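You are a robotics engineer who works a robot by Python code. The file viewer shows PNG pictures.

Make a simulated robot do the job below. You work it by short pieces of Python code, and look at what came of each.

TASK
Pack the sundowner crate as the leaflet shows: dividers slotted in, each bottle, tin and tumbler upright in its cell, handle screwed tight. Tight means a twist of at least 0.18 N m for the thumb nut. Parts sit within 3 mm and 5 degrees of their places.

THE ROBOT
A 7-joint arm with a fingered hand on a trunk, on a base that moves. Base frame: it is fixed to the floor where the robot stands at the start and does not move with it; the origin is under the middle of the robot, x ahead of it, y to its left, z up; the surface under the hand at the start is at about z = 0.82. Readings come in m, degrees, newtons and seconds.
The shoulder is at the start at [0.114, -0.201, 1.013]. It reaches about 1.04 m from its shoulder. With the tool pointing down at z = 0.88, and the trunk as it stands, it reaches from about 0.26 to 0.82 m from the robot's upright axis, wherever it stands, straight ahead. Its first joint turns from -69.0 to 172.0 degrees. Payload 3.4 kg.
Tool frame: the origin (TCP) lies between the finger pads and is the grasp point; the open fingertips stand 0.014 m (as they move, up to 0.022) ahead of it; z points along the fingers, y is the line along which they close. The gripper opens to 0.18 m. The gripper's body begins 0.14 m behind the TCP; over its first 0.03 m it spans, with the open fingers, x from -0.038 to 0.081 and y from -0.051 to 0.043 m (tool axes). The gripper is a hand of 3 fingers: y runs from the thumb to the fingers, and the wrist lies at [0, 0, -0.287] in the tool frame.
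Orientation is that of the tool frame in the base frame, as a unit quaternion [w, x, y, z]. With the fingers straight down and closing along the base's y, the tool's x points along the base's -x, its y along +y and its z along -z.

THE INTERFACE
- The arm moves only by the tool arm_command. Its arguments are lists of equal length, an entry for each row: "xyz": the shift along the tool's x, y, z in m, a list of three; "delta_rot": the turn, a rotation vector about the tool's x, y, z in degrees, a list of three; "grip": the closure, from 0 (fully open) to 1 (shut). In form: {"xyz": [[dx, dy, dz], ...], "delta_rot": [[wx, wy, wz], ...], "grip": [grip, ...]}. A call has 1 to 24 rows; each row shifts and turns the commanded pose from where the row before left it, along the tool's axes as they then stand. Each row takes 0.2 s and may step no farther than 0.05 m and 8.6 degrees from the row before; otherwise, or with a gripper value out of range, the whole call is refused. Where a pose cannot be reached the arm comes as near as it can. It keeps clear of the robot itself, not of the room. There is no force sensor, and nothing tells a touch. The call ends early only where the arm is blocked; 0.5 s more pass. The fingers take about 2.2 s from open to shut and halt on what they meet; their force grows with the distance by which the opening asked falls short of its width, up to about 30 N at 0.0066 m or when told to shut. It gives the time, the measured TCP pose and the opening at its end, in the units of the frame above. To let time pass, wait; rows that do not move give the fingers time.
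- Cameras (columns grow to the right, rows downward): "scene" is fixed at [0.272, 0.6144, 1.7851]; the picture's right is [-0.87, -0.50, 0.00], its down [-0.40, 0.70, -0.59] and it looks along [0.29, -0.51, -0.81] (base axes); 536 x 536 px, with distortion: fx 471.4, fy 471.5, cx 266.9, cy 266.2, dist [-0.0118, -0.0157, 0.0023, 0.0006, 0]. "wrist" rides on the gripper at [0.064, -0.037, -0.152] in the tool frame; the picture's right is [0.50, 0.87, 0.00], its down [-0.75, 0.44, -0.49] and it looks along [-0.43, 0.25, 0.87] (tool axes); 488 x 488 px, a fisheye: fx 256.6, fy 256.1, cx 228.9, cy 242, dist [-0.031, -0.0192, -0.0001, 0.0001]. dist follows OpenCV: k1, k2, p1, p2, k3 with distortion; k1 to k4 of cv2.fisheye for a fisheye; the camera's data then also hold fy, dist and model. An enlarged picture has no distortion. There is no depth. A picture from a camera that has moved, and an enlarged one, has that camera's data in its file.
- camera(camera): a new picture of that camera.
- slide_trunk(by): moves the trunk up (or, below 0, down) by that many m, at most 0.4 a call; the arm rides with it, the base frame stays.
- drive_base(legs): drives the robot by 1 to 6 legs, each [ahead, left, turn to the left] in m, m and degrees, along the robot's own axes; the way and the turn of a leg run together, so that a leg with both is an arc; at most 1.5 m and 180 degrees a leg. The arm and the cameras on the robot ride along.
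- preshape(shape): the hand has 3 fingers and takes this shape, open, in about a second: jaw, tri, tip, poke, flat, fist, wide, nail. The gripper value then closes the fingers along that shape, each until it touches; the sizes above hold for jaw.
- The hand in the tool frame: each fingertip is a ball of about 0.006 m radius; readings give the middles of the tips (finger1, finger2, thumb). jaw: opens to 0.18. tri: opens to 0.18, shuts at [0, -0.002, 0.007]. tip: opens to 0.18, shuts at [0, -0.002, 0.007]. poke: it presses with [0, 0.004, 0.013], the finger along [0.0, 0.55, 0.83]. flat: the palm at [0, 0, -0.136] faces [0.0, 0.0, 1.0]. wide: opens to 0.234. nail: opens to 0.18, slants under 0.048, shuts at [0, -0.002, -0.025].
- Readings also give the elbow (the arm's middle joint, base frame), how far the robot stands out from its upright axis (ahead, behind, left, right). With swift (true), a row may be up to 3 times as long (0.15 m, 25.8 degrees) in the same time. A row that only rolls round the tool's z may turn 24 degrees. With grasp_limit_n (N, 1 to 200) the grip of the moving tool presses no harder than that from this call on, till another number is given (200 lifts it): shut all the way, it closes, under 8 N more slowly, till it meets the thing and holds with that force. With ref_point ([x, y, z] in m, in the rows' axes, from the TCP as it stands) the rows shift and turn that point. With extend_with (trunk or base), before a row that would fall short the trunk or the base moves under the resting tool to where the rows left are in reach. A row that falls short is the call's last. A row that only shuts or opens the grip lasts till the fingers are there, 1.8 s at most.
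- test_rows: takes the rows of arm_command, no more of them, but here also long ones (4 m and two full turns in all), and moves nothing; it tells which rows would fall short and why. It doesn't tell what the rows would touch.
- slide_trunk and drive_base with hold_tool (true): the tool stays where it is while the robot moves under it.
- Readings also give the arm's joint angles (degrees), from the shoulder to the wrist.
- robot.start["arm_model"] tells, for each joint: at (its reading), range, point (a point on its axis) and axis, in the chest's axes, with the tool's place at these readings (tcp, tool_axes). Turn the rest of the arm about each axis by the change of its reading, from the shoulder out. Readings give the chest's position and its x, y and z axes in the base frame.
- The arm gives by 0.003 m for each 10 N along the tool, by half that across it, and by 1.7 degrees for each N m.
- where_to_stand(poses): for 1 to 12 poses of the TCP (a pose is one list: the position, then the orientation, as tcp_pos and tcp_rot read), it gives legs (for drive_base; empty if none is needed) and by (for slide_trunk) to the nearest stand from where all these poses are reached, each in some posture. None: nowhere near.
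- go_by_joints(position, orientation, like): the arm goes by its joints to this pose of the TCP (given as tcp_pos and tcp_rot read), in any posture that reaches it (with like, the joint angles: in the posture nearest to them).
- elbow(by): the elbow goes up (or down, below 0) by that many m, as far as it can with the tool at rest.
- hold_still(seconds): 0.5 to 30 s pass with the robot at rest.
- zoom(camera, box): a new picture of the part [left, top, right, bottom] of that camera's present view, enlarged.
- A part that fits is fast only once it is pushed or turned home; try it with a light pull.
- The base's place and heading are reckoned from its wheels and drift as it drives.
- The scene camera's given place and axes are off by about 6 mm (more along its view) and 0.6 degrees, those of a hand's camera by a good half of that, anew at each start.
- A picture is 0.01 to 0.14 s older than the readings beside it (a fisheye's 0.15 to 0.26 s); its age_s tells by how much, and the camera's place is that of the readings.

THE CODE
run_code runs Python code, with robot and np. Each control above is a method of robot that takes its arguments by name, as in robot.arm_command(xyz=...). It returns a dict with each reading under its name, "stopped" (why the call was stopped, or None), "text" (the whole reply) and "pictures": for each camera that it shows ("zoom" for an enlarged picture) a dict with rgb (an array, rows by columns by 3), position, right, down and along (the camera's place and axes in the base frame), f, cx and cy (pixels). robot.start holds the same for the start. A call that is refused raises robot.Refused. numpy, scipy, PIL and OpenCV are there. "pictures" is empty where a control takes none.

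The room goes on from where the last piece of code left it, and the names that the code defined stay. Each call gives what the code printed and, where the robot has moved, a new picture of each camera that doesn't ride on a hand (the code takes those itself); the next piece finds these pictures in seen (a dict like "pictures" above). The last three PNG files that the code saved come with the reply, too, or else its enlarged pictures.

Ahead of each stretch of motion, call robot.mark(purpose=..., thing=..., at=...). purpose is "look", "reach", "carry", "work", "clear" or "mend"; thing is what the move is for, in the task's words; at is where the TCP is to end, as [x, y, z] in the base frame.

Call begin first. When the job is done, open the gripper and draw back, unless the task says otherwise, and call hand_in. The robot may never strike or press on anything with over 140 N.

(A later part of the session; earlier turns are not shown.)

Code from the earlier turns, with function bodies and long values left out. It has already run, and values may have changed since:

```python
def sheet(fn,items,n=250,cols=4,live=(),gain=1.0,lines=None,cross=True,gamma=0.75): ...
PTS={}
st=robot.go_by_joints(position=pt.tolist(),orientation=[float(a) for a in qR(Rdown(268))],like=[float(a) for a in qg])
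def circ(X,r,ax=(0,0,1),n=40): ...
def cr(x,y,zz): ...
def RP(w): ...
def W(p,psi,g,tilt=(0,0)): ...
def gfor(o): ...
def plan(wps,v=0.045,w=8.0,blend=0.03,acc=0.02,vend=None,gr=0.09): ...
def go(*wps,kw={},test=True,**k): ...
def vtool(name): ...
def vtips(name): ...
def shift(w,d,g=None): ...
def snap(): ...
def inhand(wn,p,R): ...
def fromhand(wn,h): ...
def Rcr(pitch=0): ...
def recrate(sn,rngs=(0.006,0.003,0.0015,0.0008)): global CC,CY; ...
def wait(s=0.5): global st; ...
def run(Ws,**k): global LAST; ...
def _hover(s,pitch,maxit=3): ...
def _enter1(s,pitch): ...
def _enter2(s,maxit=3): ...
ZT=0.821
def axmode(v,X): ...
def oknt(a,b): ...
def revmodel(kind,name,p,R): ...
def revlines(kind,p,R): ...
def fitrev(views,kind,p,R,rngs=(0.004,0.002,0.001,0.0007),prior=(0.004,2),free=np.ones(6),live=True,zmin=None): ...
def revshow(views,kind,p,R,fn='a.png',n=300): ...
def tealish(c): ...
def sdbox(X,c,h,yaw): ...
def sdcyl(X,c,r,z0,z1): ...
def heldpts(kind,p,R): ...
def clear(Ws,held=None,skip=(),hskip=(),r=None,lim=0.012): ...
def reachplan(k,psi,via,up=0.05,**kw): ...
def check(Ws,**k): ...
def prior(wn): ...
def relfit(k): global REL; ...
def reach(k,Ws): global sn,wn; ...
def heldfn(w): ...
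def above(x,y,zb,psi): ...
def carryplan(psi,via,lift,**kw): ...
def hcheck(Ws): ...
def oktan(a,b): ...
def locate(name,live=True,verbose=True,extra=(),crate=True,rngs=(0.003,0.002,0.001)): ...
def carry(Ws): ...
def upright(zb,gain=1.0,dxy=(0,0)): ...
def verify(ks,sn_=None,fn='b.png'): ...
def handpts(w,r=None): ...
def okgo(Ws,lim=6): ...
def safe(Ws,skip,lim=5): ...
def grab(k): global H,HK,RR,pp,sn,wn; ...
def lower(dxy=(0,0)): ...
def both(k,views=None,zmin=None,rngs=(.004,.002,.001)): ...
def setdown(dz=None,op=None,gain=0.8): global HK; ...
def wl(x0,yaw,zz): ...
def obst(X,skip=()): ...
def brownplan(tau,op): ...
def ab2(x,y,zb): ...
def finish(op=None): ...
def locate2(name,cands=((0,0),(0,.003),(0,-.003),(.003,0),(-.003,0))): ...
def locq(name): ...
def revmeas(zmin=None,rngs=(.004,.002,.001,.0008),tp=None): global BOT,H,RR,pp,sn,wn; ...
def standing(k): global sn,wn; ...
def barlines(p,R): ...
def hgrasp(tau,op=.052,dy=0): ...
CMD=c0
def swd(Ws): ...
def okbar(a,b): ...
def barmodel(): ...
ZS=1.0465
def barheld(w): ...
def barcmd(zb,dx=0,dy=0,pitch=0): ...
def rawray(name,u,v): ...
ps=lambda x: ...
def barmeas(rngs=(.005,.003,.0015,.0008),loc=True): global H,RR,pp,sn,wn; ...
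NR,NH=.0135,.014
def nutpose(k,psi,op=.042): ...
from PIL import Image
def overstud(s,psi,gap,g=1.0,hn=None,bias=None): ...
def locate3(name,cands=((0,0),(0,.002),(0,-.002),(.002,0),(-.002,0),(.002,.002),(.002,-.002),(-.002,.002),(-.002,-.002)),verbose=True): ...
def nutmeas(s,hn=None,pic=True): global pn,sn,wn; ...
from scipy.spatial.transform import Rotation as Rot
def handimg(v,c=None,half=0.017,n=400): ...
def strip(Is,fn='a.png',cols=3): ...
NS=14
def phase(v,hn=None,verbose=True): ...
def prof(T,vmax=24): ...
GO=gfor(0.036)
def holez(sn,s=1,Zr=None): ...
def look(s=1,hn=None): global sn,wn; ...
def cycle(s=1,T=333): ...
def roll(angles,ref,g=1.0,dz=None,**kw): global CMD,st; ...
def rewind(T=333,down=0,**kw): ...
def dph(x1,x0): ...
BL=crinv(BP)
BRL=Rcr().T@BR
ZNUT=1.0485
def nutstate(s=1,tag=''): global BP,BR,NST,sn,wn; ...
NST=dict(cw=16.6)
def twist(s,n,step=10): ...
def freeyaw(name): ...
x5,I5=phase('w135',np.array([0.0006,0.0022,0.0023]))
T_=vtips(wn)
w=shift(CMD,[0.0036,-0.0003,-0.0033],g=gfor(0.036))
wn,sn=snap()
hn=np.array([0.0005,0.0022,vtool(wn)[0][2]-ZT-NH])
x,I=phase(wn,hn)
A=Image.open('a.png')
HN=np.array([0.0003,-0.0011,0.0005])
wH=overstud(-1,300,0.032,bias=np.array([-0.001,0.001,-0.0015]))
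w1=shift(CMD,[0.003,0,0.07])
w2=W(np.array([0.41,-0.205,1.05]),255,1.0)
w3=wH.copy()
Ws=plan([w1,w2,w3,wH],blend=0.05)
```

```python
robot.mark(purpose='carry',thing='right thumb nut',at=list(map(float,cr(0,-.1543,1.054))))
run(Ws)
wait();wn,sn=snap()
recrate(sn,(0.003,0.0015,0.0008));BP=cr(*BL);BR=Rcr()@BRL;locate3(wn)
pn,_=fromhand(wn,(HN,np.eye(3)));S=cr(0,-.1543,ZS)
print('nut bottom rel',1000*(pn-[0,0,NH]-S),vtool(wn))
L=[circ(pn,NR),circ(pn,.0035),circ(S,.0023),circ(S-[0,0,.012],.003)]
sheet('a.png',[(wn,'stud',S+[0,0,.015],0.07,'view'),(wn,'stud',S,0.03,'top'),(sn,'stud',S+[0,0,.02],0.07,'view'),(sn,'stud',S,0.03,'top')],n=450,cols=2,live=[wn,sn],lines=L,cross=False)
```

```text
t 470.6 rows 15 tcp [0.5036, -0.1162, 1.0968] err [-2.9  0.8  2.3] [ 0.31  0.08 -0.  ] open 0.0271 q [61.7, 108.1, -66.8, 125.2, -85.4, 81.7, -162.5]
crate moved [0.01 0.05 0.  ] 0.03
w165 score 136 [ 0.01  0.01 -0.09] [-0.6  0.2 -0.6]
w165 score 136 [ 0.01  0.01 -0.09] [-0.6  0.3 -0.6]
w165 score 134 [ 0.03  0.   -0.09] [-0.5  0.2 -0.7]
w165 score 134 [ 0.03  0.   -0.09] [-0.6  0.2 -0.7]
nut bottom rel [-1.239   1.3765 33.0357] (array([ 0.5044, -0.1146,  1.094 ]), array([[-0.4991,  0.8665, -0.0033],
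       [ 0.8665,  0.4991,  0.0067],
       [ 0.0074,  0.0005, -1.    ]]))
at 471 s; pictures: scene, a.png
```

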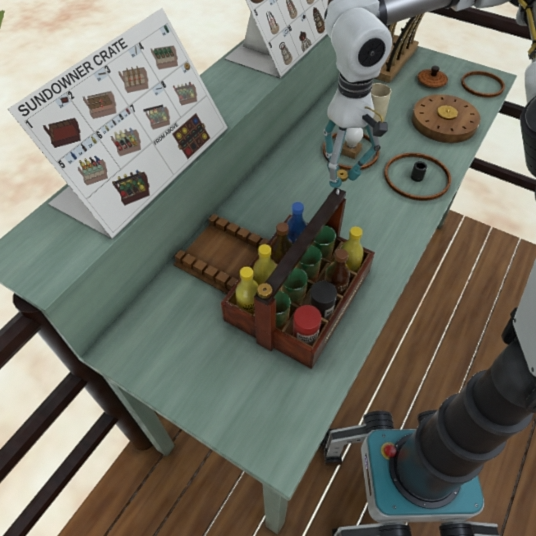

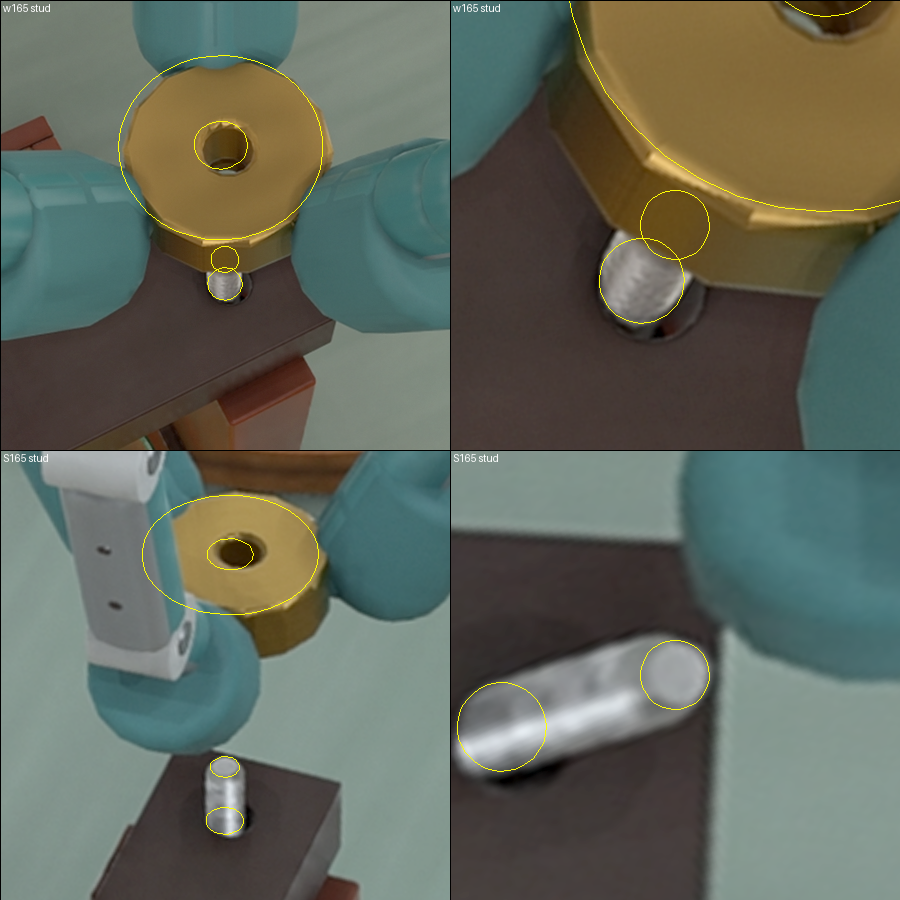

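```python
c=pn+[-0.0013,-0.0003,0]
sheet('a.png',[(wn,'nut',c,0.04,'top'),(sn,'nut',c,0.04,'top')],n=600,cols=2,live=[wn,sn],lines=[circ(c,.0042),circ(c,.0138),circ(c-[0,0,.013],.0138)],cross=False)
print(c,inhand(wn,c,np.eye(3))[0],st['fingertips'])
```

```text
[ 0.502  -0.1152  1.0935] [ 0.0007 -0.0024  0.0005] [[0.014, 0.0085, 0.0062], [-0.0143, 0.0079, 0.0052], [-0.0002, -0.0187, 0.0062]]
at 471 s; pictures: a.png
```

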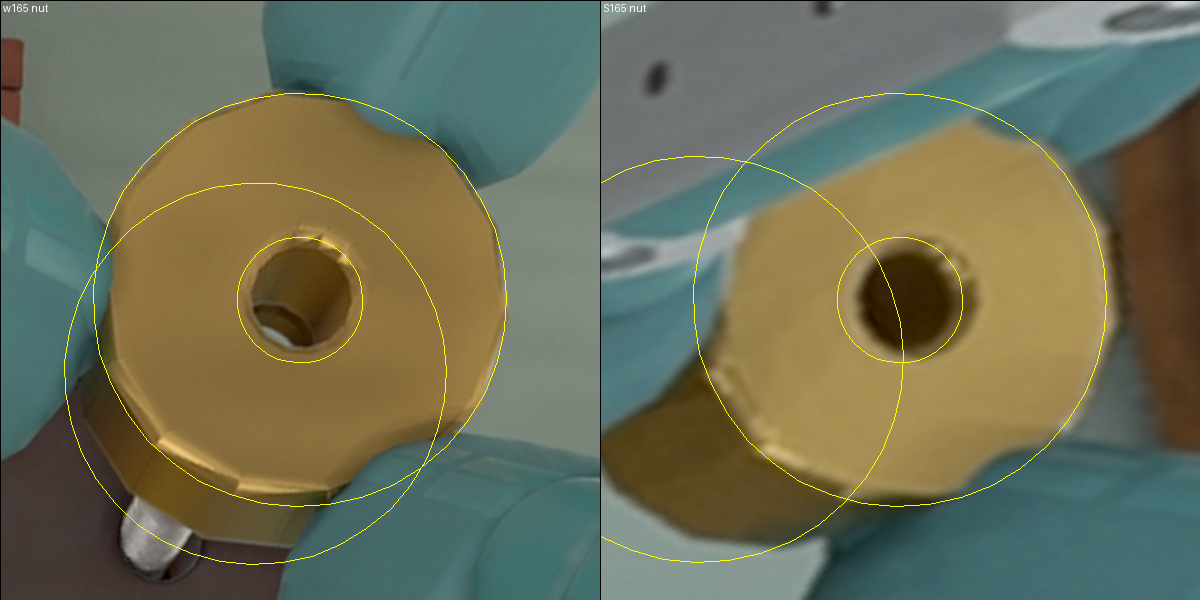

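```python
c=c+[0.0001,-0.0002,0.0004];HN=inhand(wn,c,np.eye(3))[0];SO=np.zeros(3)
e=c-[0,0,NH]-S;print(HN,1000*e)
w=CMD.copy();cc=CMD[:3]+RP(CMD)@HN-e+[0,0,0.0025];w[3]=304;w[:3]=cc-RP(w)@HN
go(w,v=0.02)
e=nutmeas(-1)
```

```text
[ 0.0005 -0.0024  0.0001] [-2.439   0.8765 33.4357]
t 472.9 rows 3 tcp [0.505, -0.1176, 1.0655] err [-3.9  0.2  1.9] [-0.1   0.05  0.05] open 0.0268 q [59.6, 107.2, -70.0, 124.8, -88.5, 77.5, -166.1]
w166 score 124 [ 0.05  0.02 -0.  ] [-1.6  0.5 -0.2]
w166 score 123 [ 0.07  0.01 -0.  ] [-1.4  0.4 -0.4]
w166 nut bottom rel stud top [-2.14 -0.54  3.49] tool z [-0.0036  0.0015 -1.    ] tcp [0.5051, -0.1176, 1.0655] J7 -166.1 tips [[0.0137, 0.0072, 0.0055], [-0.0143, 0.0079, 0.0052], [-0.0002, -0.0187, 0.0062]]
at 473 s; pictures: scene, a.png
```

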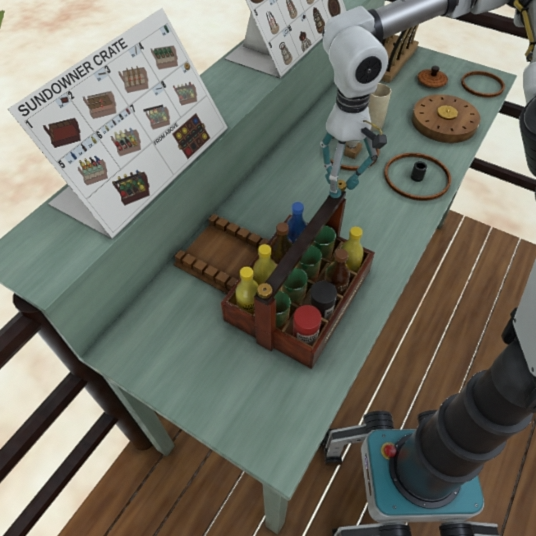

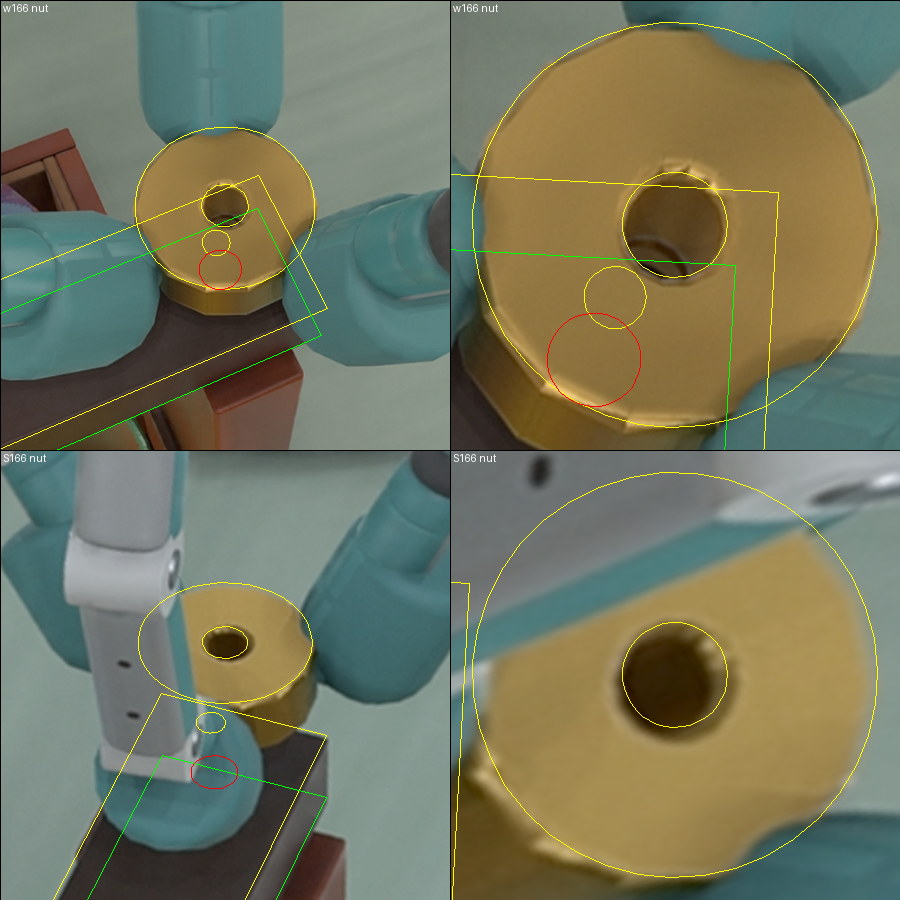

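```python
w=shift(CMD,[0.0023,0.0005,-0.002])
run([w])
e=nutmeas(-1)
```

```text
t 474.2 rows 1 tcp [0.5084, -0.1157, 1.0651] err [-2.8  1.6  3.5] [-0.05  0.16  0.05] open 0.0268 q [59.4, 106.8, -70.0, 124.3, -88.6, 77.5, -166.3]
w167 score 126 [ 0.13  0.02 -0.  ] [ 0.5  1.5 -2.6]
w167 score 125 [0.1  0.02 0.01] [ 0.3  1.6 -2.5]
w167 nut bottom rel stud top [ 0.83 -0.18  1.48] tool z [-0.0043  0.0007 -1.    ] tcp [0.5078, -0.1159, 1.0644] J7 -166.2 tips [[0.0137, 0.0072, 0.0055], [-0.0142, 0.0072, 0.0069], [0.0001, -0.0193, 0.006]]
at 475 s; pictures: scene, a.png
```

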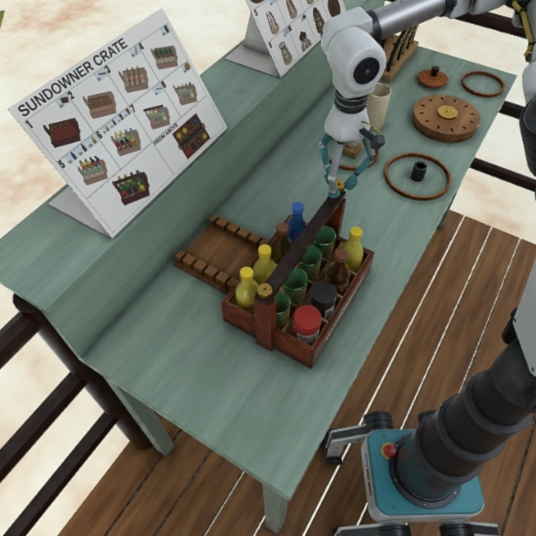

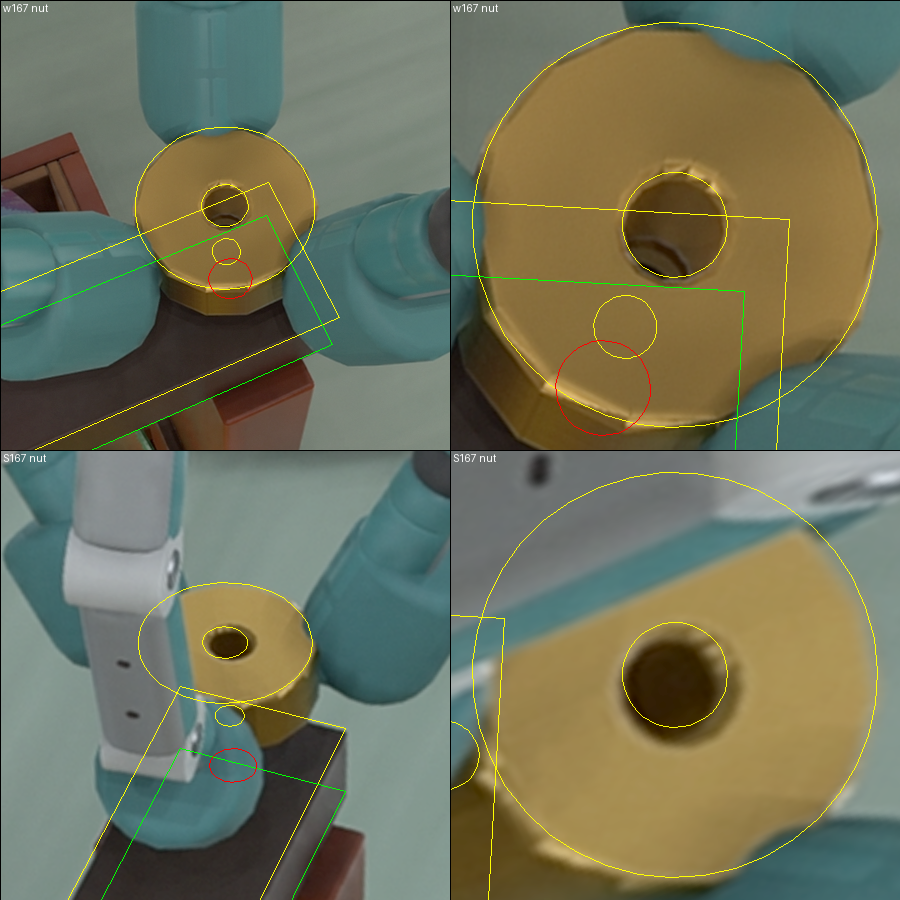

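```python
w=shift(CMD,[-0.0002,0.0001,-0.0017]);w2=shift(w,[0,0,-0.0017]);w3=shift(w2,[0,0,-0.0017])
run([w,w2,w3])
e=nutmeas(-1);A=Image.open('a.png').copy()
x,I=phase(wn)
if e[2]<-0.0026 and np.hypot(*x[:2])<1.0:
    d=e[2]+0.0077+0.002;print('on by',d)
    run([shift(CMD,[0,0,-d*k/4]) for k in (1,2,3,4)])
    e=nutmeas(-1)
```

```text
t 475.5 rows 3 tcp [0.5082, -0.1155, 1.0571] err [-2.8  1.7  0.6] [-0.1   0.05  0.05] open 0.0268 q [59.0, 106.5, -70.6, 124.2, -89.2, 76.6, -166.0]
w168 score 122 [ 0.14 -0.   -0.04] [ 0.3  0.2 -0.7]
w168 score 122 [ 0.15 -0.   -0.04] [ 0.4  0.2 -0.7]
w168 nut bottom rel stud top [ 0.94 -0.13 -4.82] tool z [-0.0044  0.0018 -1.    ] tcp [0.5083, -0.1156, 1.057] J7 -166.0 tips [[0.0127, 0.0078, 0.0059], [-0.0143, 0.0066, 0.0063], [0.0001, -0.0193, 0.006]]
w168 centre [-0.06 -0.38] r 13.56 phase 6.8 score 4.87
on by 0.004881449627240644
t 477.2 rows 4 tcp [0.5076, -0.1153, 1.0549] err [-3.4  1.9  3.3] [-0.1   0.05  0.05] open 0.0272 q [58.7, 106.2, -70.9, 124.0, -89.5, 76.2, -165.9]
w169 score 121 [-0.    0.02 -0.02] [-0.2  1.  -1.5]
w169 score 119 [-0.03  0.04 -0.02] [-0.3  1.  -1.2]
w169 nut bottom rel stud top [ 0.99  0.42 -7.84] tool z [-0.0041  0.0006 -1.    ] tcp [0.5077, -0.1153, 1.0549] J7 -166.0 tips [[0.0143, 0.007, 0.0059], [-0.0143, 0.0066, 0.0063], [0.0001, -0.0193, 0.006]]
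at 478 s; pictures: scene, a.png
```

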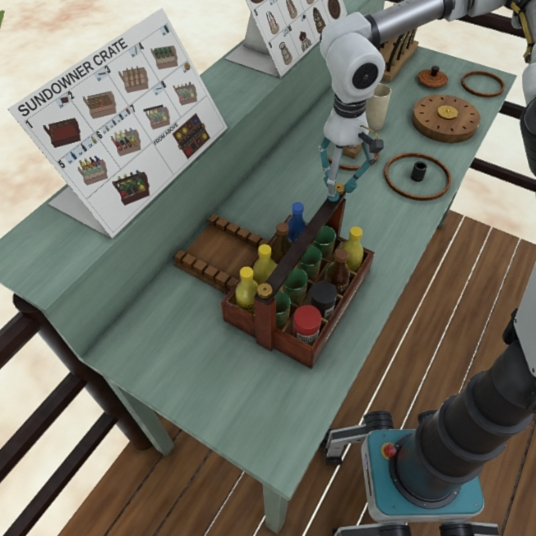

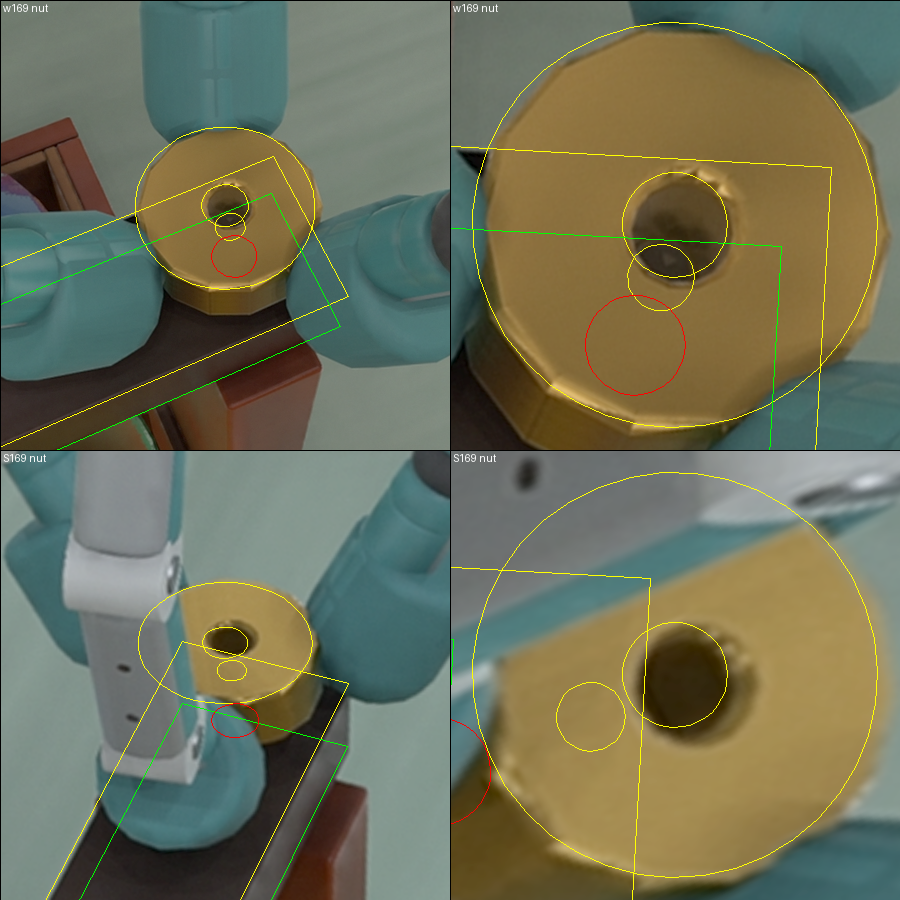

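```python
REF=[0.0004,-0.0028,0];HN=np.array([0.0004,-0.0030,-0.0005])
print('start',holez(sn,-1));x0,I0=phase(wn);s0=sn
robot.mark(purpose='work',thing='right thumb nut',at=list(map(float,cr(0,-.1543,1.050))))
roll(prof(330),REF)
e=nutmeas(-1,pic=False)
Zr=cr(0,-.1543,ZS+.006)
sheet('a.png',[(v,'nut',Zr,0.036,'top') for v in (s0,sn,'w169',wn)],n=400,cols=2,lines=[circ(Zr,.0035),circ(Zr,NR)],cross=False,live=[wn,sn])
x1,I1=phase(wn);print('slip',dph(x1,x0))
try:print(holez(sn,-1))
except Exception as ex:print('hole hidden')
```

```text
start (np.float64(1053.33), -0.09, 3.73)
w169 centre [-0.   -0.28] r 13.49 phase 8.0 score 5.06
t 481.3 stopped None tcp [0.5072, -0.1164, 1.0544] err [-2.8 -0.3  2.8] rot [-0.34  0.08 -0.02] open 0.0272 q [58.3, 106.1, -70.3, 124.3, -89.6, 76.4, 164.6]
w170 score 115 [ 0.14  0.03 -0.08] [-0.2  1.7 -0.8]
w170 score 114 [ 0.13  0.04 -0.07] [-0.2  1.7 -0.9]
w170 nut bottom rel stud top [ 0.91  0.14 -7.78] tool z [-0.006  -0.0058 -1.    ] tcp [0.5072, -0.1164, 1.0544] J7 164.7 tips [[0.0143, 0.007, 0.0059], [-0.0143, 0.0066, 0.0063], [0.0002, -0.0191, 0.0049]]
w170 centre [0.63 0.19] r 13.51 phase 7.3 score 5.62
slip -0.7
(np.float64(1052.64), -0.13, 3.81)
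at 482 s; pictures: scene, a.png
```

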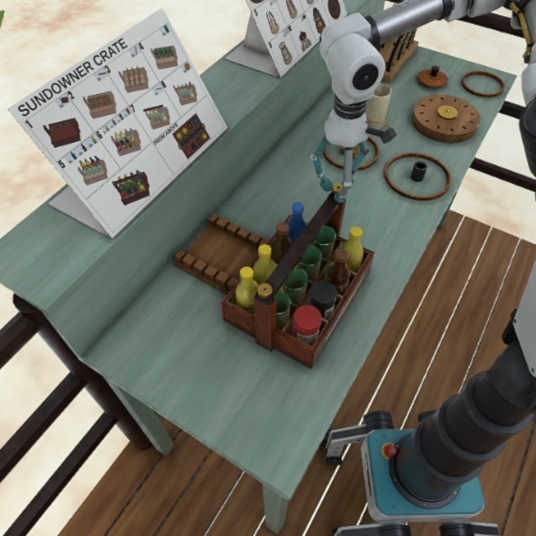

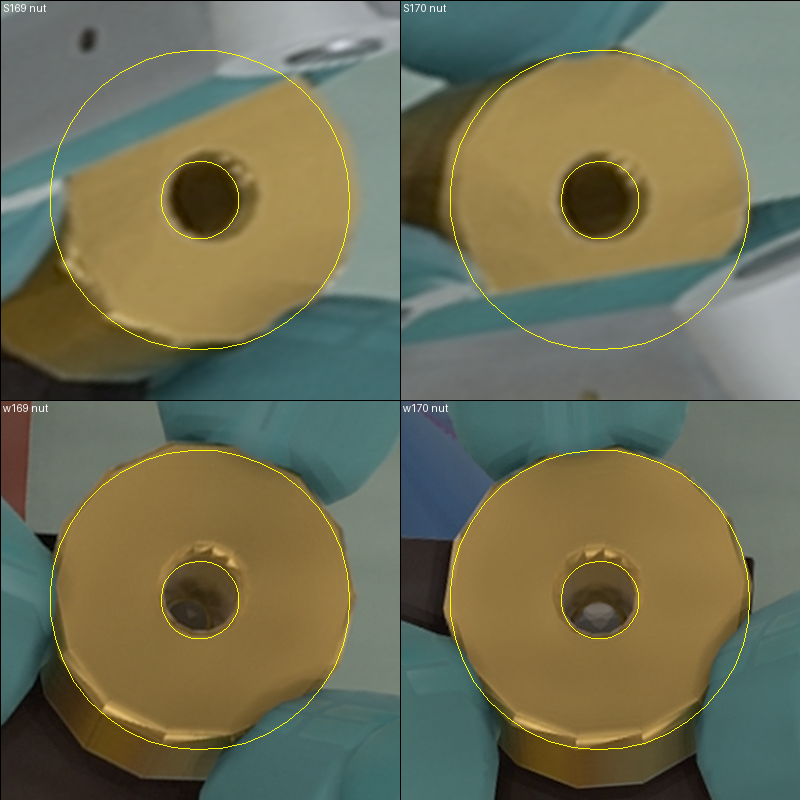

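```python
def roll(angles,ref,g=1.0,sh=None,**kw):
    """roll rows about the tool z through ref (tool frame); sh = {row: tool-frame shift} only on rows <= 8.6 deg; tracks CMD"""
    global CMD,st
    n=len(angles);gs=[g]*n if np.isscalar(g) else list(g);sh={} if sh is None else sh
    xyz=[[float(x) for x in sh.get(i,(0,0,0))] for i in range(n)]
    a=dict(xyz=xyz,delta_rot=[[0,0,float(x)] for x in angles],grip=[float(x) for x in gs],**kw)
    if ref is not None:a['ref_point']=[float(x) for x in ref]
    assert abs(CMD[4])+abs(CMD[5])<1e-6
    st=robot.arm_command(**a)
    r=np.zeros(3) if ref is None else np.array(ref,float)
    w=CMD.copy();c=w[:3]+RP(w)@r
    for d,an in zip(xyz,angles):c=c+RP(w)@np.array(d);w[3]-=an
    w[6]=gs[-1];w[:3]=c-RP(w)@r;CMD=w
    R=Rot.from_quat(np.roll(st['tcp_rot'],-1)).as_matrix()
    print('t',st['time'],'stopped',st['stopped'],'tcp',st['tcp_pos'],'err',(1000*(np.array(st['tcp_pos'])-CMD[:3])).round(1),'rot',np.degrees(Rot.from_matrix(R@RP(CMD).T).as_rotvec()).round(2),'open',st['opening'],'q',st['joint angles'])
def rewind(T=330,first=(0,0,0),**kw):
    a=[0]+prof(-T)+[0];roll(a,REF,g=[GO]*(len(a)-1)+[1.0],sh={1:first},**kw)
def look(s=1):
    I=nutstate(s)
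    try:print('   top z',holez(sn,s))
    except Exception:print('   hole hidden')
    return I
old=np.array(REF);REF=[0.0004,0.0003,0]
ZNUT=1.0526
rewind(330,first=old-np.array(REF)+[0,0,-0.001])
I0=look(-1);p0=NST['ph']
strip([I0],'b.png')
```

```text
t 487.3 stopped None tcp [0.5055, -0.1169, 1.0538] err [-2.9  2.   1.2] rot [0.11 0.2  0.21] open 0.0234 q [56.8, 107.2, -69.4, 124.5, -89.0, 75.4, -166.1]
 w171 crate [0. 0.] -0.01 nut in hand [ 0.4 -0.1 -1.9] phase 3.0 hand lag 0.15 nut cw: 4.0 J7 -166.1 tips [[13.9, 7.4, 6.0], [-14.4, 8.7, 5.7], [0.6, -16.6, 6.1]]
   top z (np.float64(1051.22), -2.73, 6.29)
at 488 s; pictures: scene, b.png
```

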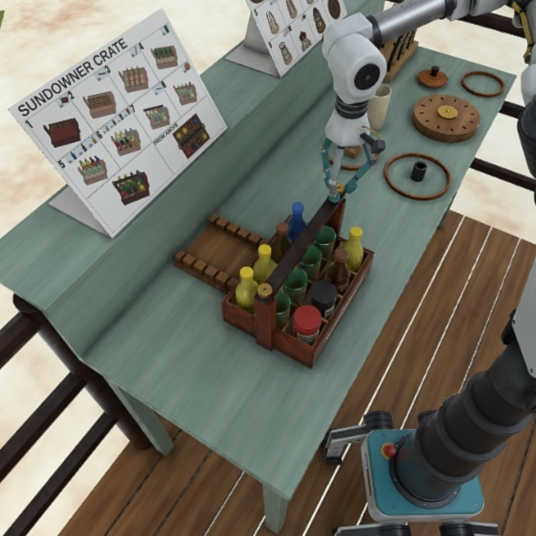

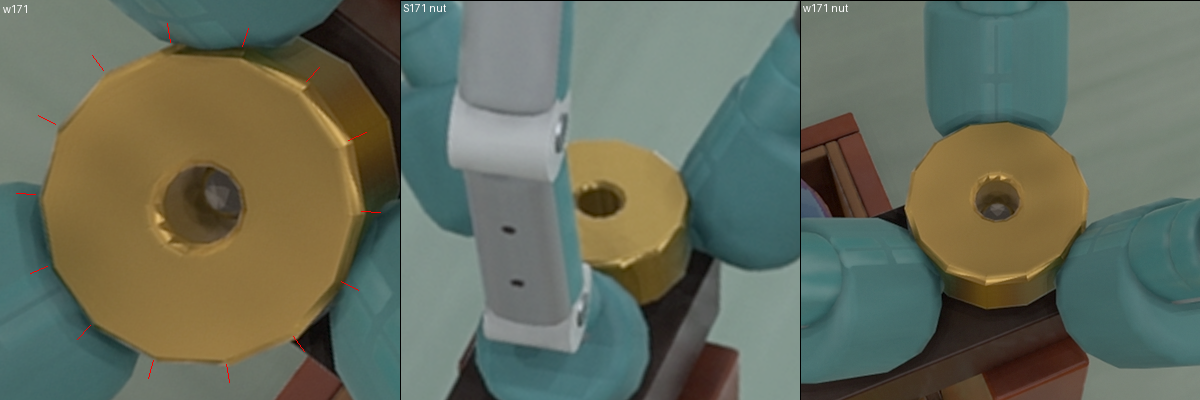

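```python
def stroke(s,T=330):
    global ZNUT
    p0=NST['ph'];roll(prof(T),REF);ZNUT-=0.001*T/360;I=look(s);d=(NST['ph']-p0+180/NS)%(360/NS)-180/NS;print('   slip',round(d,1))
    ok=abs(d)<3 and NST['crate']<0.6 and np.hypot(*(NST['hn'][:2]-1000*np.array(REF[:2])))<2.2
    return ok,I
ok,I=stroke(-1);Is=[I]
if ok:
    rewind(330);look(-1);ok,I=stroke(-1);Is.append(I)
print(ok);strip(Is,'b.png',cols=1)
```

```text
t 491.6 stopped None tcp [0.5054, -0.1185, 1.0535] err [-3.3  0.3  0.9] rot [ 0.08  0.34 -0.02] open 0.0239 q [52.9, 107.6, -66.3, 124.4, -88.1, 74.4, 163.9]
 w172 crate [0. 0.] 0.0 nut in hand [ 0.8  0.4 -1.7] phase 0.8 hand lag 0.04 nut cw: 23.4 J7 163.7 tips [[14.3, 9.4, 6.7], [-14.4, 8.7, 5.7], [0.6, -16.6, 6.1]]
   top z (np.float64(1051.47), -0.15, 3.59)
   slip -2.2
t 498.0 stopped None tcp [0.5072, -0.1177, 1.0533] err [-1.2  1.2  0.7] rot [-0.05 -0.1  -0.05] open 0.025 q [56.4, 107.1, -69.0, 124.5, -89.0, 75.3, -165.8]
 w173 crate [-0.  0.] -0.0 nut in hand [ 1.  -1.6 -0.8] phase 23.6 hand lag -0.14 nut cw: 24.9 J7 -165.8 tips [[14.2, 7.8, 6.9], [-14.3, 8.1, 7.5], [0.9, -18.1, 6.8]]
   top z (np.float64(1051.66), -0.1, 3.69)
t 502.3 stopped None tcp [0.5067, -0.118, 1.0529] err [-2.   0.8  0.3] rot [ 0.11 -0.03  0.1 ] open 0.0239 q [55.1, 107.2, -68.2, 124.5, -88.8, 74.6, 164.0]
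 w174 crate [-0. -0.] -0.02 nut in hand [ 1.7 -0.6 -0.9] phase 19.2 hand lag 0.12 nut cw: 16.0 J7 163.9 tips [[14.2, 7.8, 6.9], [-14.3, 8.1, 7.5], [0.4, -18.7, 6.3]]
   top z (np.float64(1050.77), -0.22, 3.75)
   slip -4.4
False
at 503 s; pictures: scene, b.png
```

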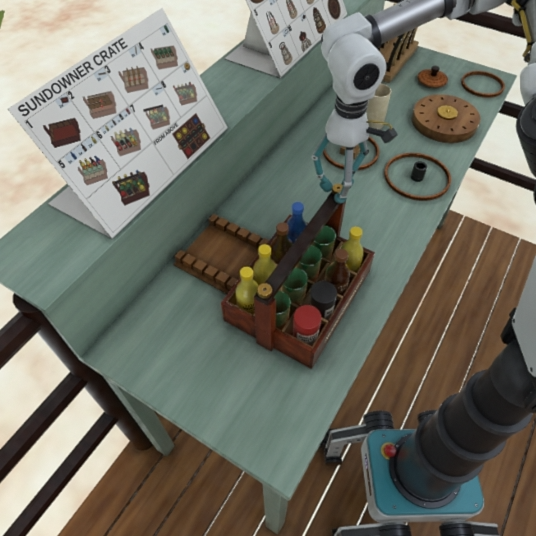

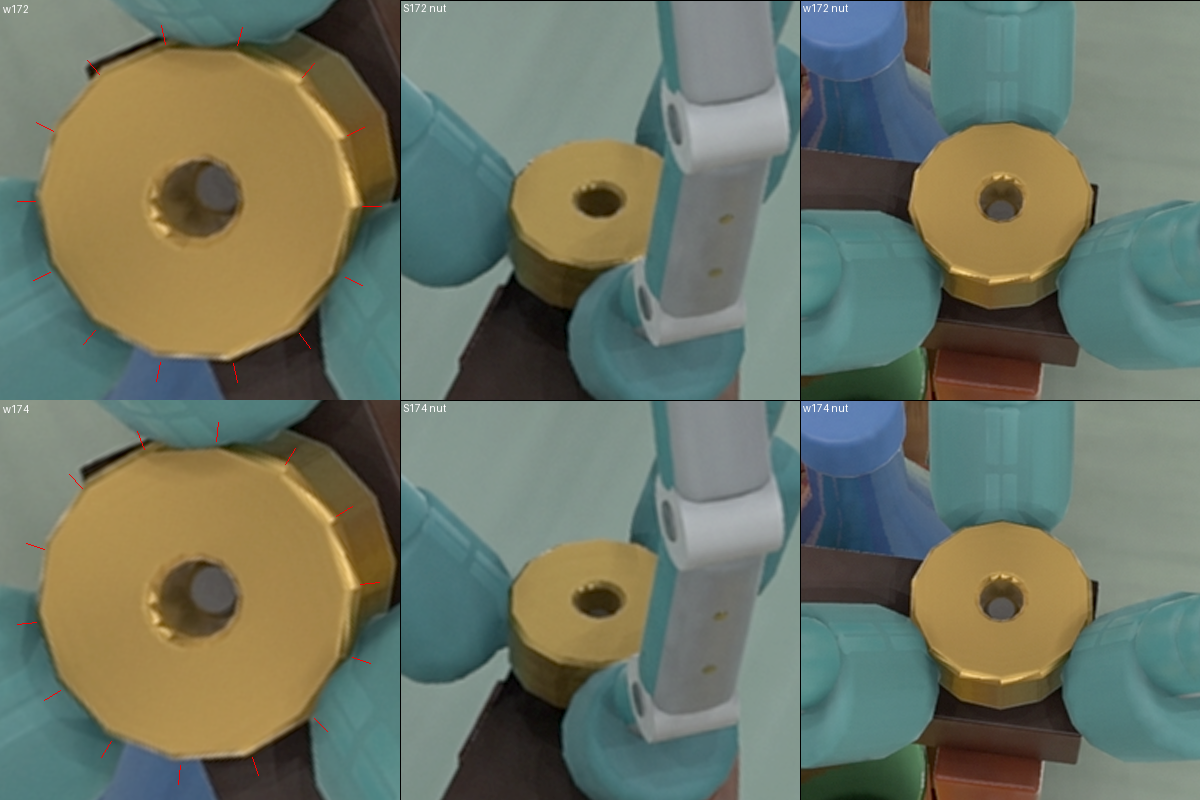

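```python
rewind(330);I0=look(-1);ok,I=stroke(-1);strip([I0,I],'b.png',cols=1);print(ok)
```

```text
t 508.5 stopped None tcp [0.5061, -0.1181, 1.054] err [-2.3  0.8  1.4] rot [-0.05  0.15 -0.05] open 0.0227 q [55.5, 107.4, -68.4, 124.5, -88.7, 75.0, -166.0]
 w175 crate [0. 0.] 0.02 nut in hand [ 0.7 -0.2 -0. ] phase 18.0 hand lag -0.02 nut cw: 19.2 J7 -166.0 tips [[15.4, 9.3, 6.4], [-15.3, 8.7, 7.7], [-0.4, -16.4, 6.4]]
   top z (np.float64(1050.69), -0.02, 3.63)
t 512.8 stopped None tcp [0.507, -0.1172, 1.0515] err [-1.7  1.6 -1.1] rot [ 0.11 -0.03  0.12] open 0.0223 q [53.8, 107.5, -67.6, 124.4, -88.7, 73.9, 163.8]
 w176 crate [ 0. -0.] -0.01 nut in hand [ 1.3 -0.3 -0.2] phase 14.8 hand lag 0.25 nut cw: 11.5 J7 163.6 tips [[14.0, 9.1, 7.7], [-15.2, 7.8, 6.9], [-0.4, -16.4, 6.4]]
   top z (np.float64(1049.91), -0.21, 3.74)
   slip -3.2
False
at 513 s; pictures: scene, b.png
```

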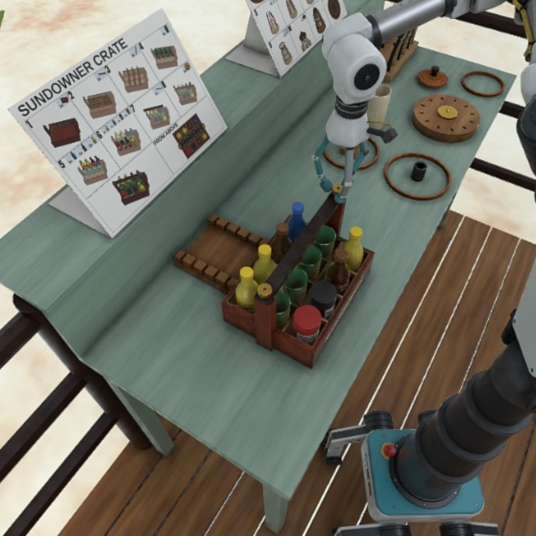

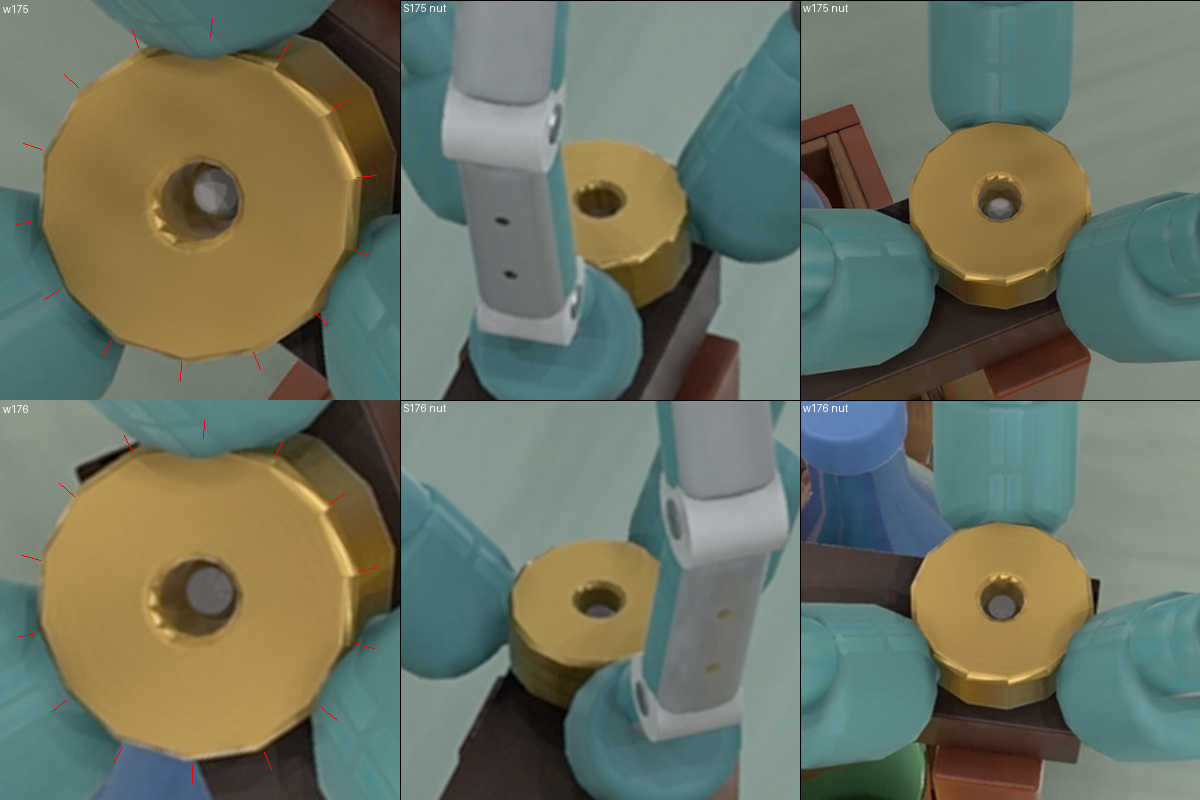

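```python
ZNUT=1.0493
rewind(330,grasp_limit_n=22);Is=[look(-1)];ph0=NST['ph'];lag0=NST['lag'];TOT=0
def step(s,T):
    global ZNUT,TOT
    roll(prof(T,16),REF);ZNUT=max(1.0485,ZNUT-0.001*T/360);TOT+=T;I=look(s);wind=(ph0-NST['ph']+5)%(360/NS)-5
    print('   total',TOT,'wind-up',round(wind,1),'lag rise',round(NST['lag']-lag0,2))
    ok=NST['crate']<0.6 and np.hypot(*(NST['hn'][:2]-1000*np.array(REF[:2])))<2.2
    return ok,wind,I
ok,wind,I=step(-1,100);Is.append(I)
while ok and wind<6 and NST['lag']-lag0<0.4 and TOT<220:
    ok,wind,I=step(-1,40);Is.append(I)
strip(Is[-3:],'b.png',cols=1)
```

```text
t 519.1 stopped None tcp [0.5064, -0.1179, 1.0538] err [-2.   1.   1.2] rot [-0.05  0.15 -0.31] open 0.0235 q [56.3, 107.1, -69.1, 124.5, -88.9, 75.2, -165.8]
 w177 crate [-0. -0.] -0.0 nut in hand [0.2 0.7 1.8] phase 8.4 hand lag -0.21 nut cw: 9.8 J7 -165.8 tips [[14.2, 6.8, 7.3], [-15.0, 9.4, 7.7], [0.4, -16.4, 5.4]]
   top z (np.float64(1051.23), -2.54, 6.37)
t 521.8 stopped None tcp [0.5079, -0.1159, 1.052] err [-0.1  2.4 -0.6] rot [0.22 0.05 0.01] open 0.0237 q [55.3, 107.3, -68.1, 124.5, -88.6, 74.9, -66.1]
 w178 crate [ 0. -0.] 0.0 nut in hand [-0.1  0.9  1.6] phase 13.7 hand lag -0.03 nut cw: 12.1 J7 -66.0 tips [[13.6, 9.1, 7.7], [-16.3, 9.8, 5.7], [0.6, -15.3, 6.4]]
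   top z (np.float64(1051.5), -0.0, 7.5)
   total 100 wind-up 20.4 lag rise 0.18
at 522 s; pictures: scene, b.png
```

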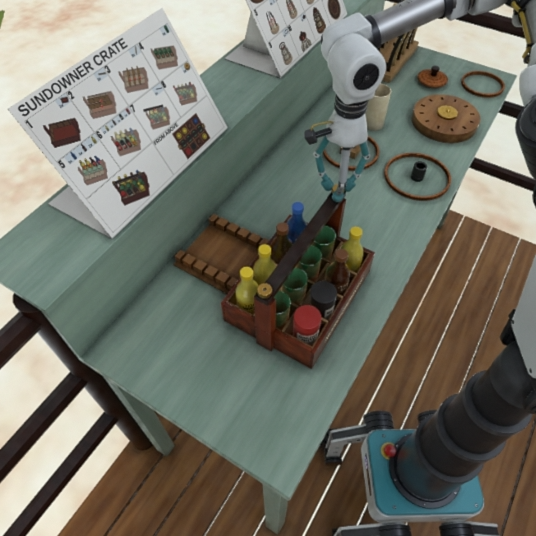

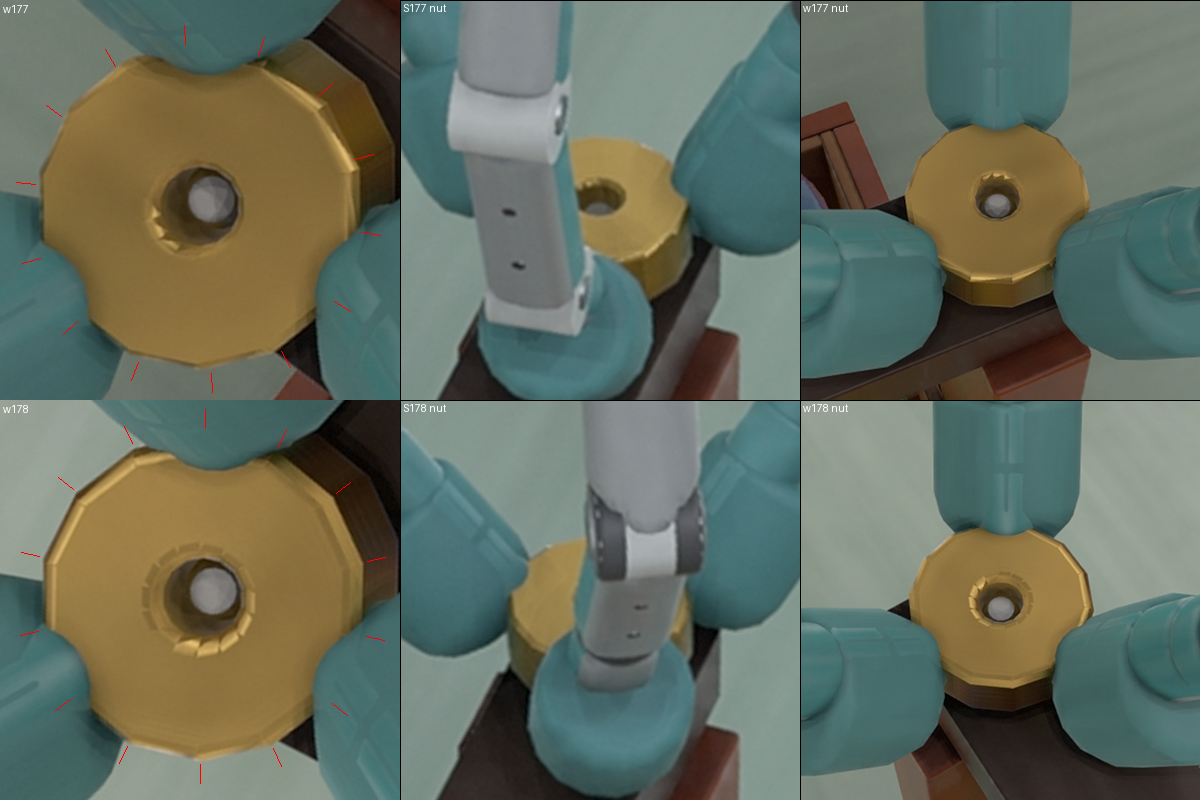

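```python
ph0=NST['ph'];lag0=-0.05;Is=[]
ok,wind=True,0
while ok and wind<6 and NST['lag']-lag0<0.4 and TOT<260:
    ok,wind,I=step(-1,40);Is.append(I)
strip(Is[-3:],'b.png',cols=1)
```

```text
t 523.8 stopped None tcp [0.5078, -0.1168, 1.0525] err [-0.3  1.2 -0.1] rot [ 0.1  -0.13 -0.1 ] open 0.0237 q [56.6, 107.0, -69.1, 124.8, -89.3, 75.3, -25.5]
 w179 crate [-0.  0.] 0.01 nut in hand [0.1 1.3 1.8] phase 10.2 hand lag -0.11 nut cw: 22.9 J7 -25.4 tips [[14.0, 7.5, 8.1], [-14.8, 9.7, 6.1], [0.6, -15.3, 6.4]]
   top z (np.float64(1049.47), -0.04, 3.61)
   total 140 wind-up 3.5 lag rise -0.06
t 525.7 stopped None tcp [0.5084, -0.1174, 1.0527] err [-0.1  0.5  0.1] rot [-0.31 -0.09 -0.05] open 0.0237 q [54.7, 107.1, -67.7, 124.6, -89.1, 74.9, 14.5]
 w180 crate [0. 0.] 0.01 nut in hand [-0.5  1.5  2.1] phase 7.6 hand lag -0.02 nut cw: 8.8 J7 14.5 tips [[14.0, 7.5, 8.1], [-13.9, 10.1, 6.0], [0.6, -15.3, 6.4]]
   top z (np.float64(1048.88), -0.08, 3.28)
   total 180 wind-up 6.2 lag rise 0.03
at 526 s; pictures: scene, b.png
```

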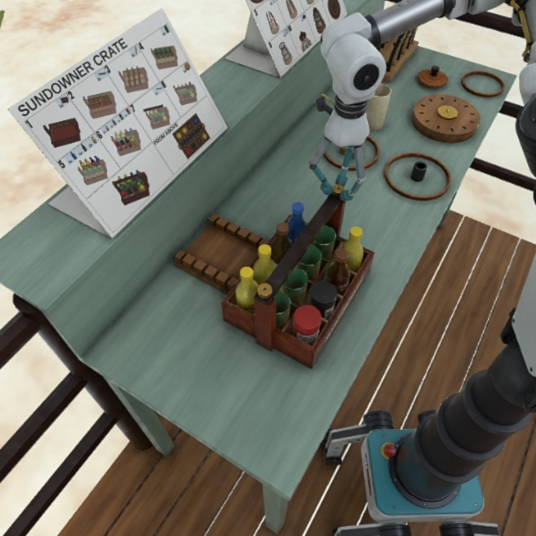

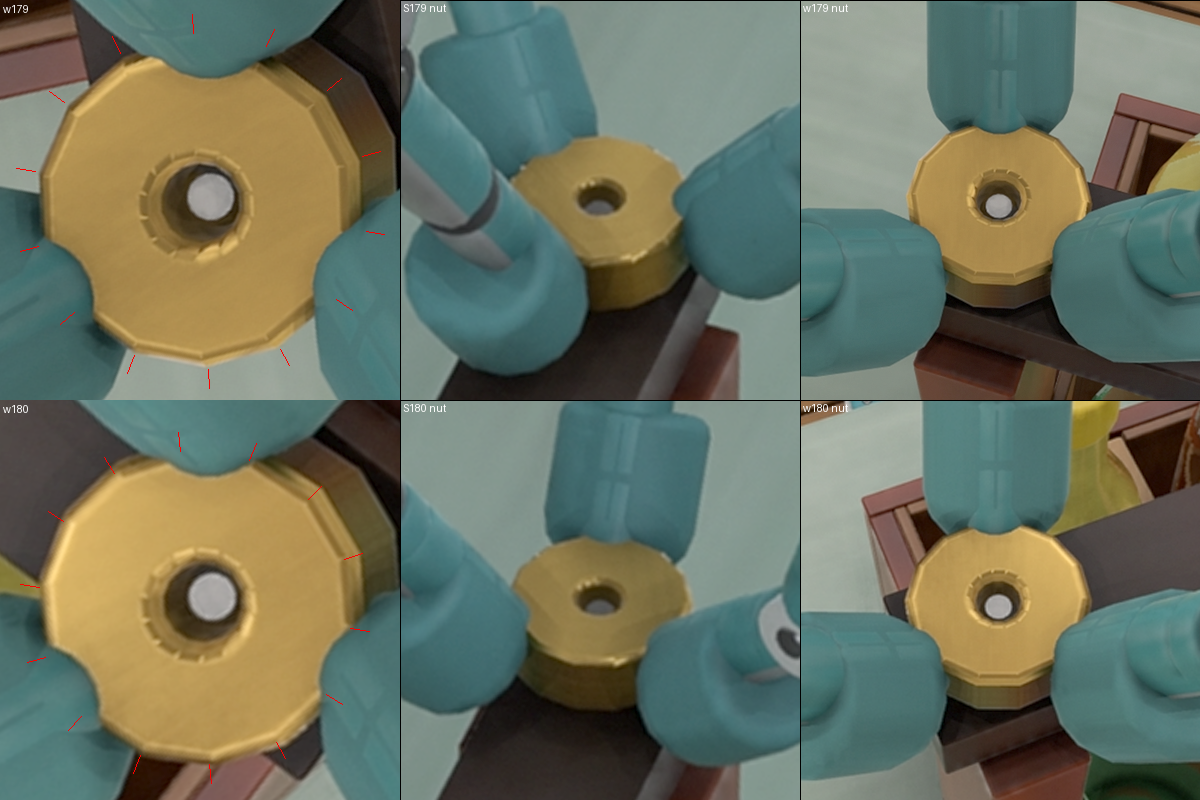

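```python
Is=[];ok=True;ZNUT=1.0488
while ok and wind<16 and NST['lag']-lag0<0.45 and TOT<260:
    ok,wind,I=step(-1,20);Is.append(I)
strip(Is[-3:],'b.png',cols=1)
```

```text
t 527.3 stopped None tcp [0.5083, -0.1189, 1.0523] err [-0.3 -1.  -0.3] rot [-0.16 -0.02  0.54] open 0.0235 q [56.3, 106.9, -69.0, 124.6, -89.5, 75.4, 34.0]
 w181 crate [-0. -0.] -0.02 nut in hand [0.1 0.4 2. ] phase 9.1 hand lag 0.42 nut cw: 4.1 J7 34.0 tips [[14.0, 7.5, 8.1], [-15.8, 9.3, 6.2], [0.6, -15.3, 6.4]]
   top z (np.float64(1048.98), -0.24, 3.52)
   total 200 wind-up 4.6 lag rise 0.47
at 528 s; pictures: scene, b.png
```

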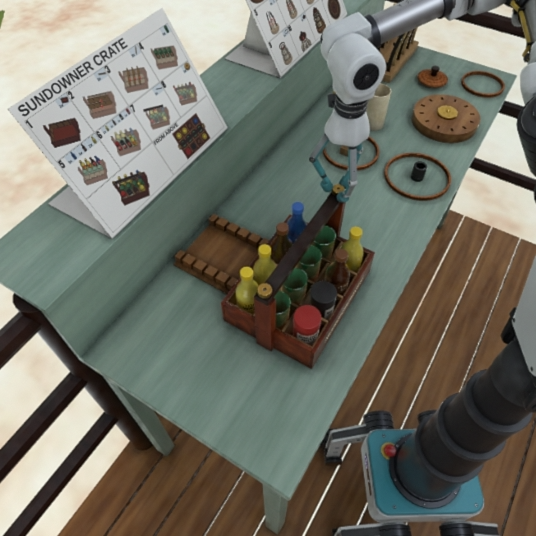

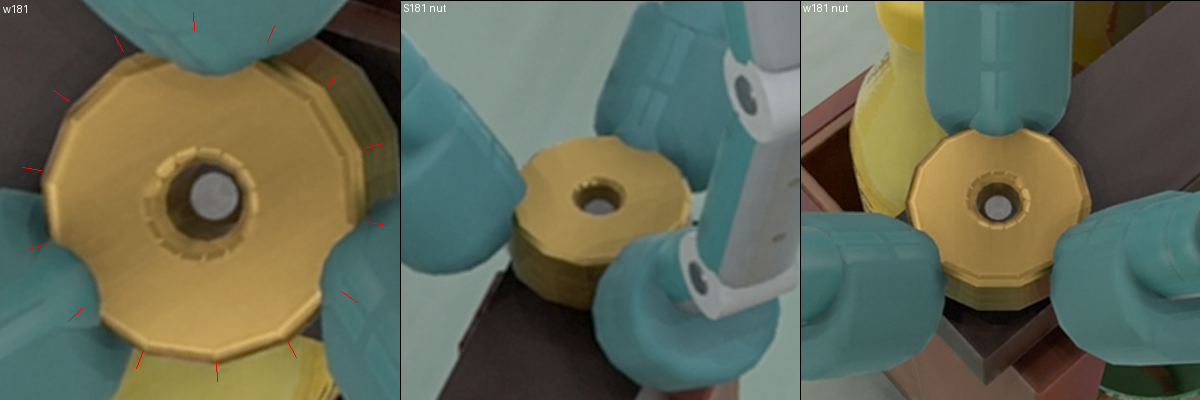

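```python
ok,wind,I=step(-1,15);Is=[I]
if ok and wind<14 and NST['lag']-lag0<0.62:
    ok,wind,I=step(-1,15);Is.append(I)
strip(Is[-3:],'b.png',cols=1)
```

```text
t 528.7 stopped None tcp [0.508, -0.1193, 1.0523] err [-0.8 -1.3 -0.3] rot [0.   0.16 0.35] open 0.0237 q [55.6, 107.0, -68.6, 124.3, -89.0, 75.1, 48.7]
 w182 crate [0. 0.] 0.01 nut in hand [0.  0.5 2. ] phase 9.2 hand lag 0.3 nut cw: 19.3 J7 48.9 tips [[14.0, 7.5, 8.1], [-15.3, 10.1, 6.1], [0.6, -15.3, 6.4]]
   top z (np.float64(1051.32), 2.05, 6.55)
   total 215 wind-up 4.6 lag rise 0.35
t 530.1 stopped None tcp [0.5071, -0.1186, 1.0512] err [-1.7 -0.5 -1.4] rot [-0.23  0.11  0.56] open 0.0236 q [54.9, 107.0, -68.0, 124.5, -89.1, 75.1, 63.8]
 w183 crate [0. 0.] 0.01 nut in hand [-0.3  0.3  1.8] phase 12.7 hand lag 0.57 nut cw: 12.0 J7 63.9 tips [[14.0, 7.5, 8.1], [-14.6, 8.3, 6.0], [0.6, -15.3, 6.4]]
   top z (np.float64(1045.22), -2.83, 0.97)
   total 230 wind-up 1.0 lag rise 0.62
at 531 s; pictures: scene, b.png
```

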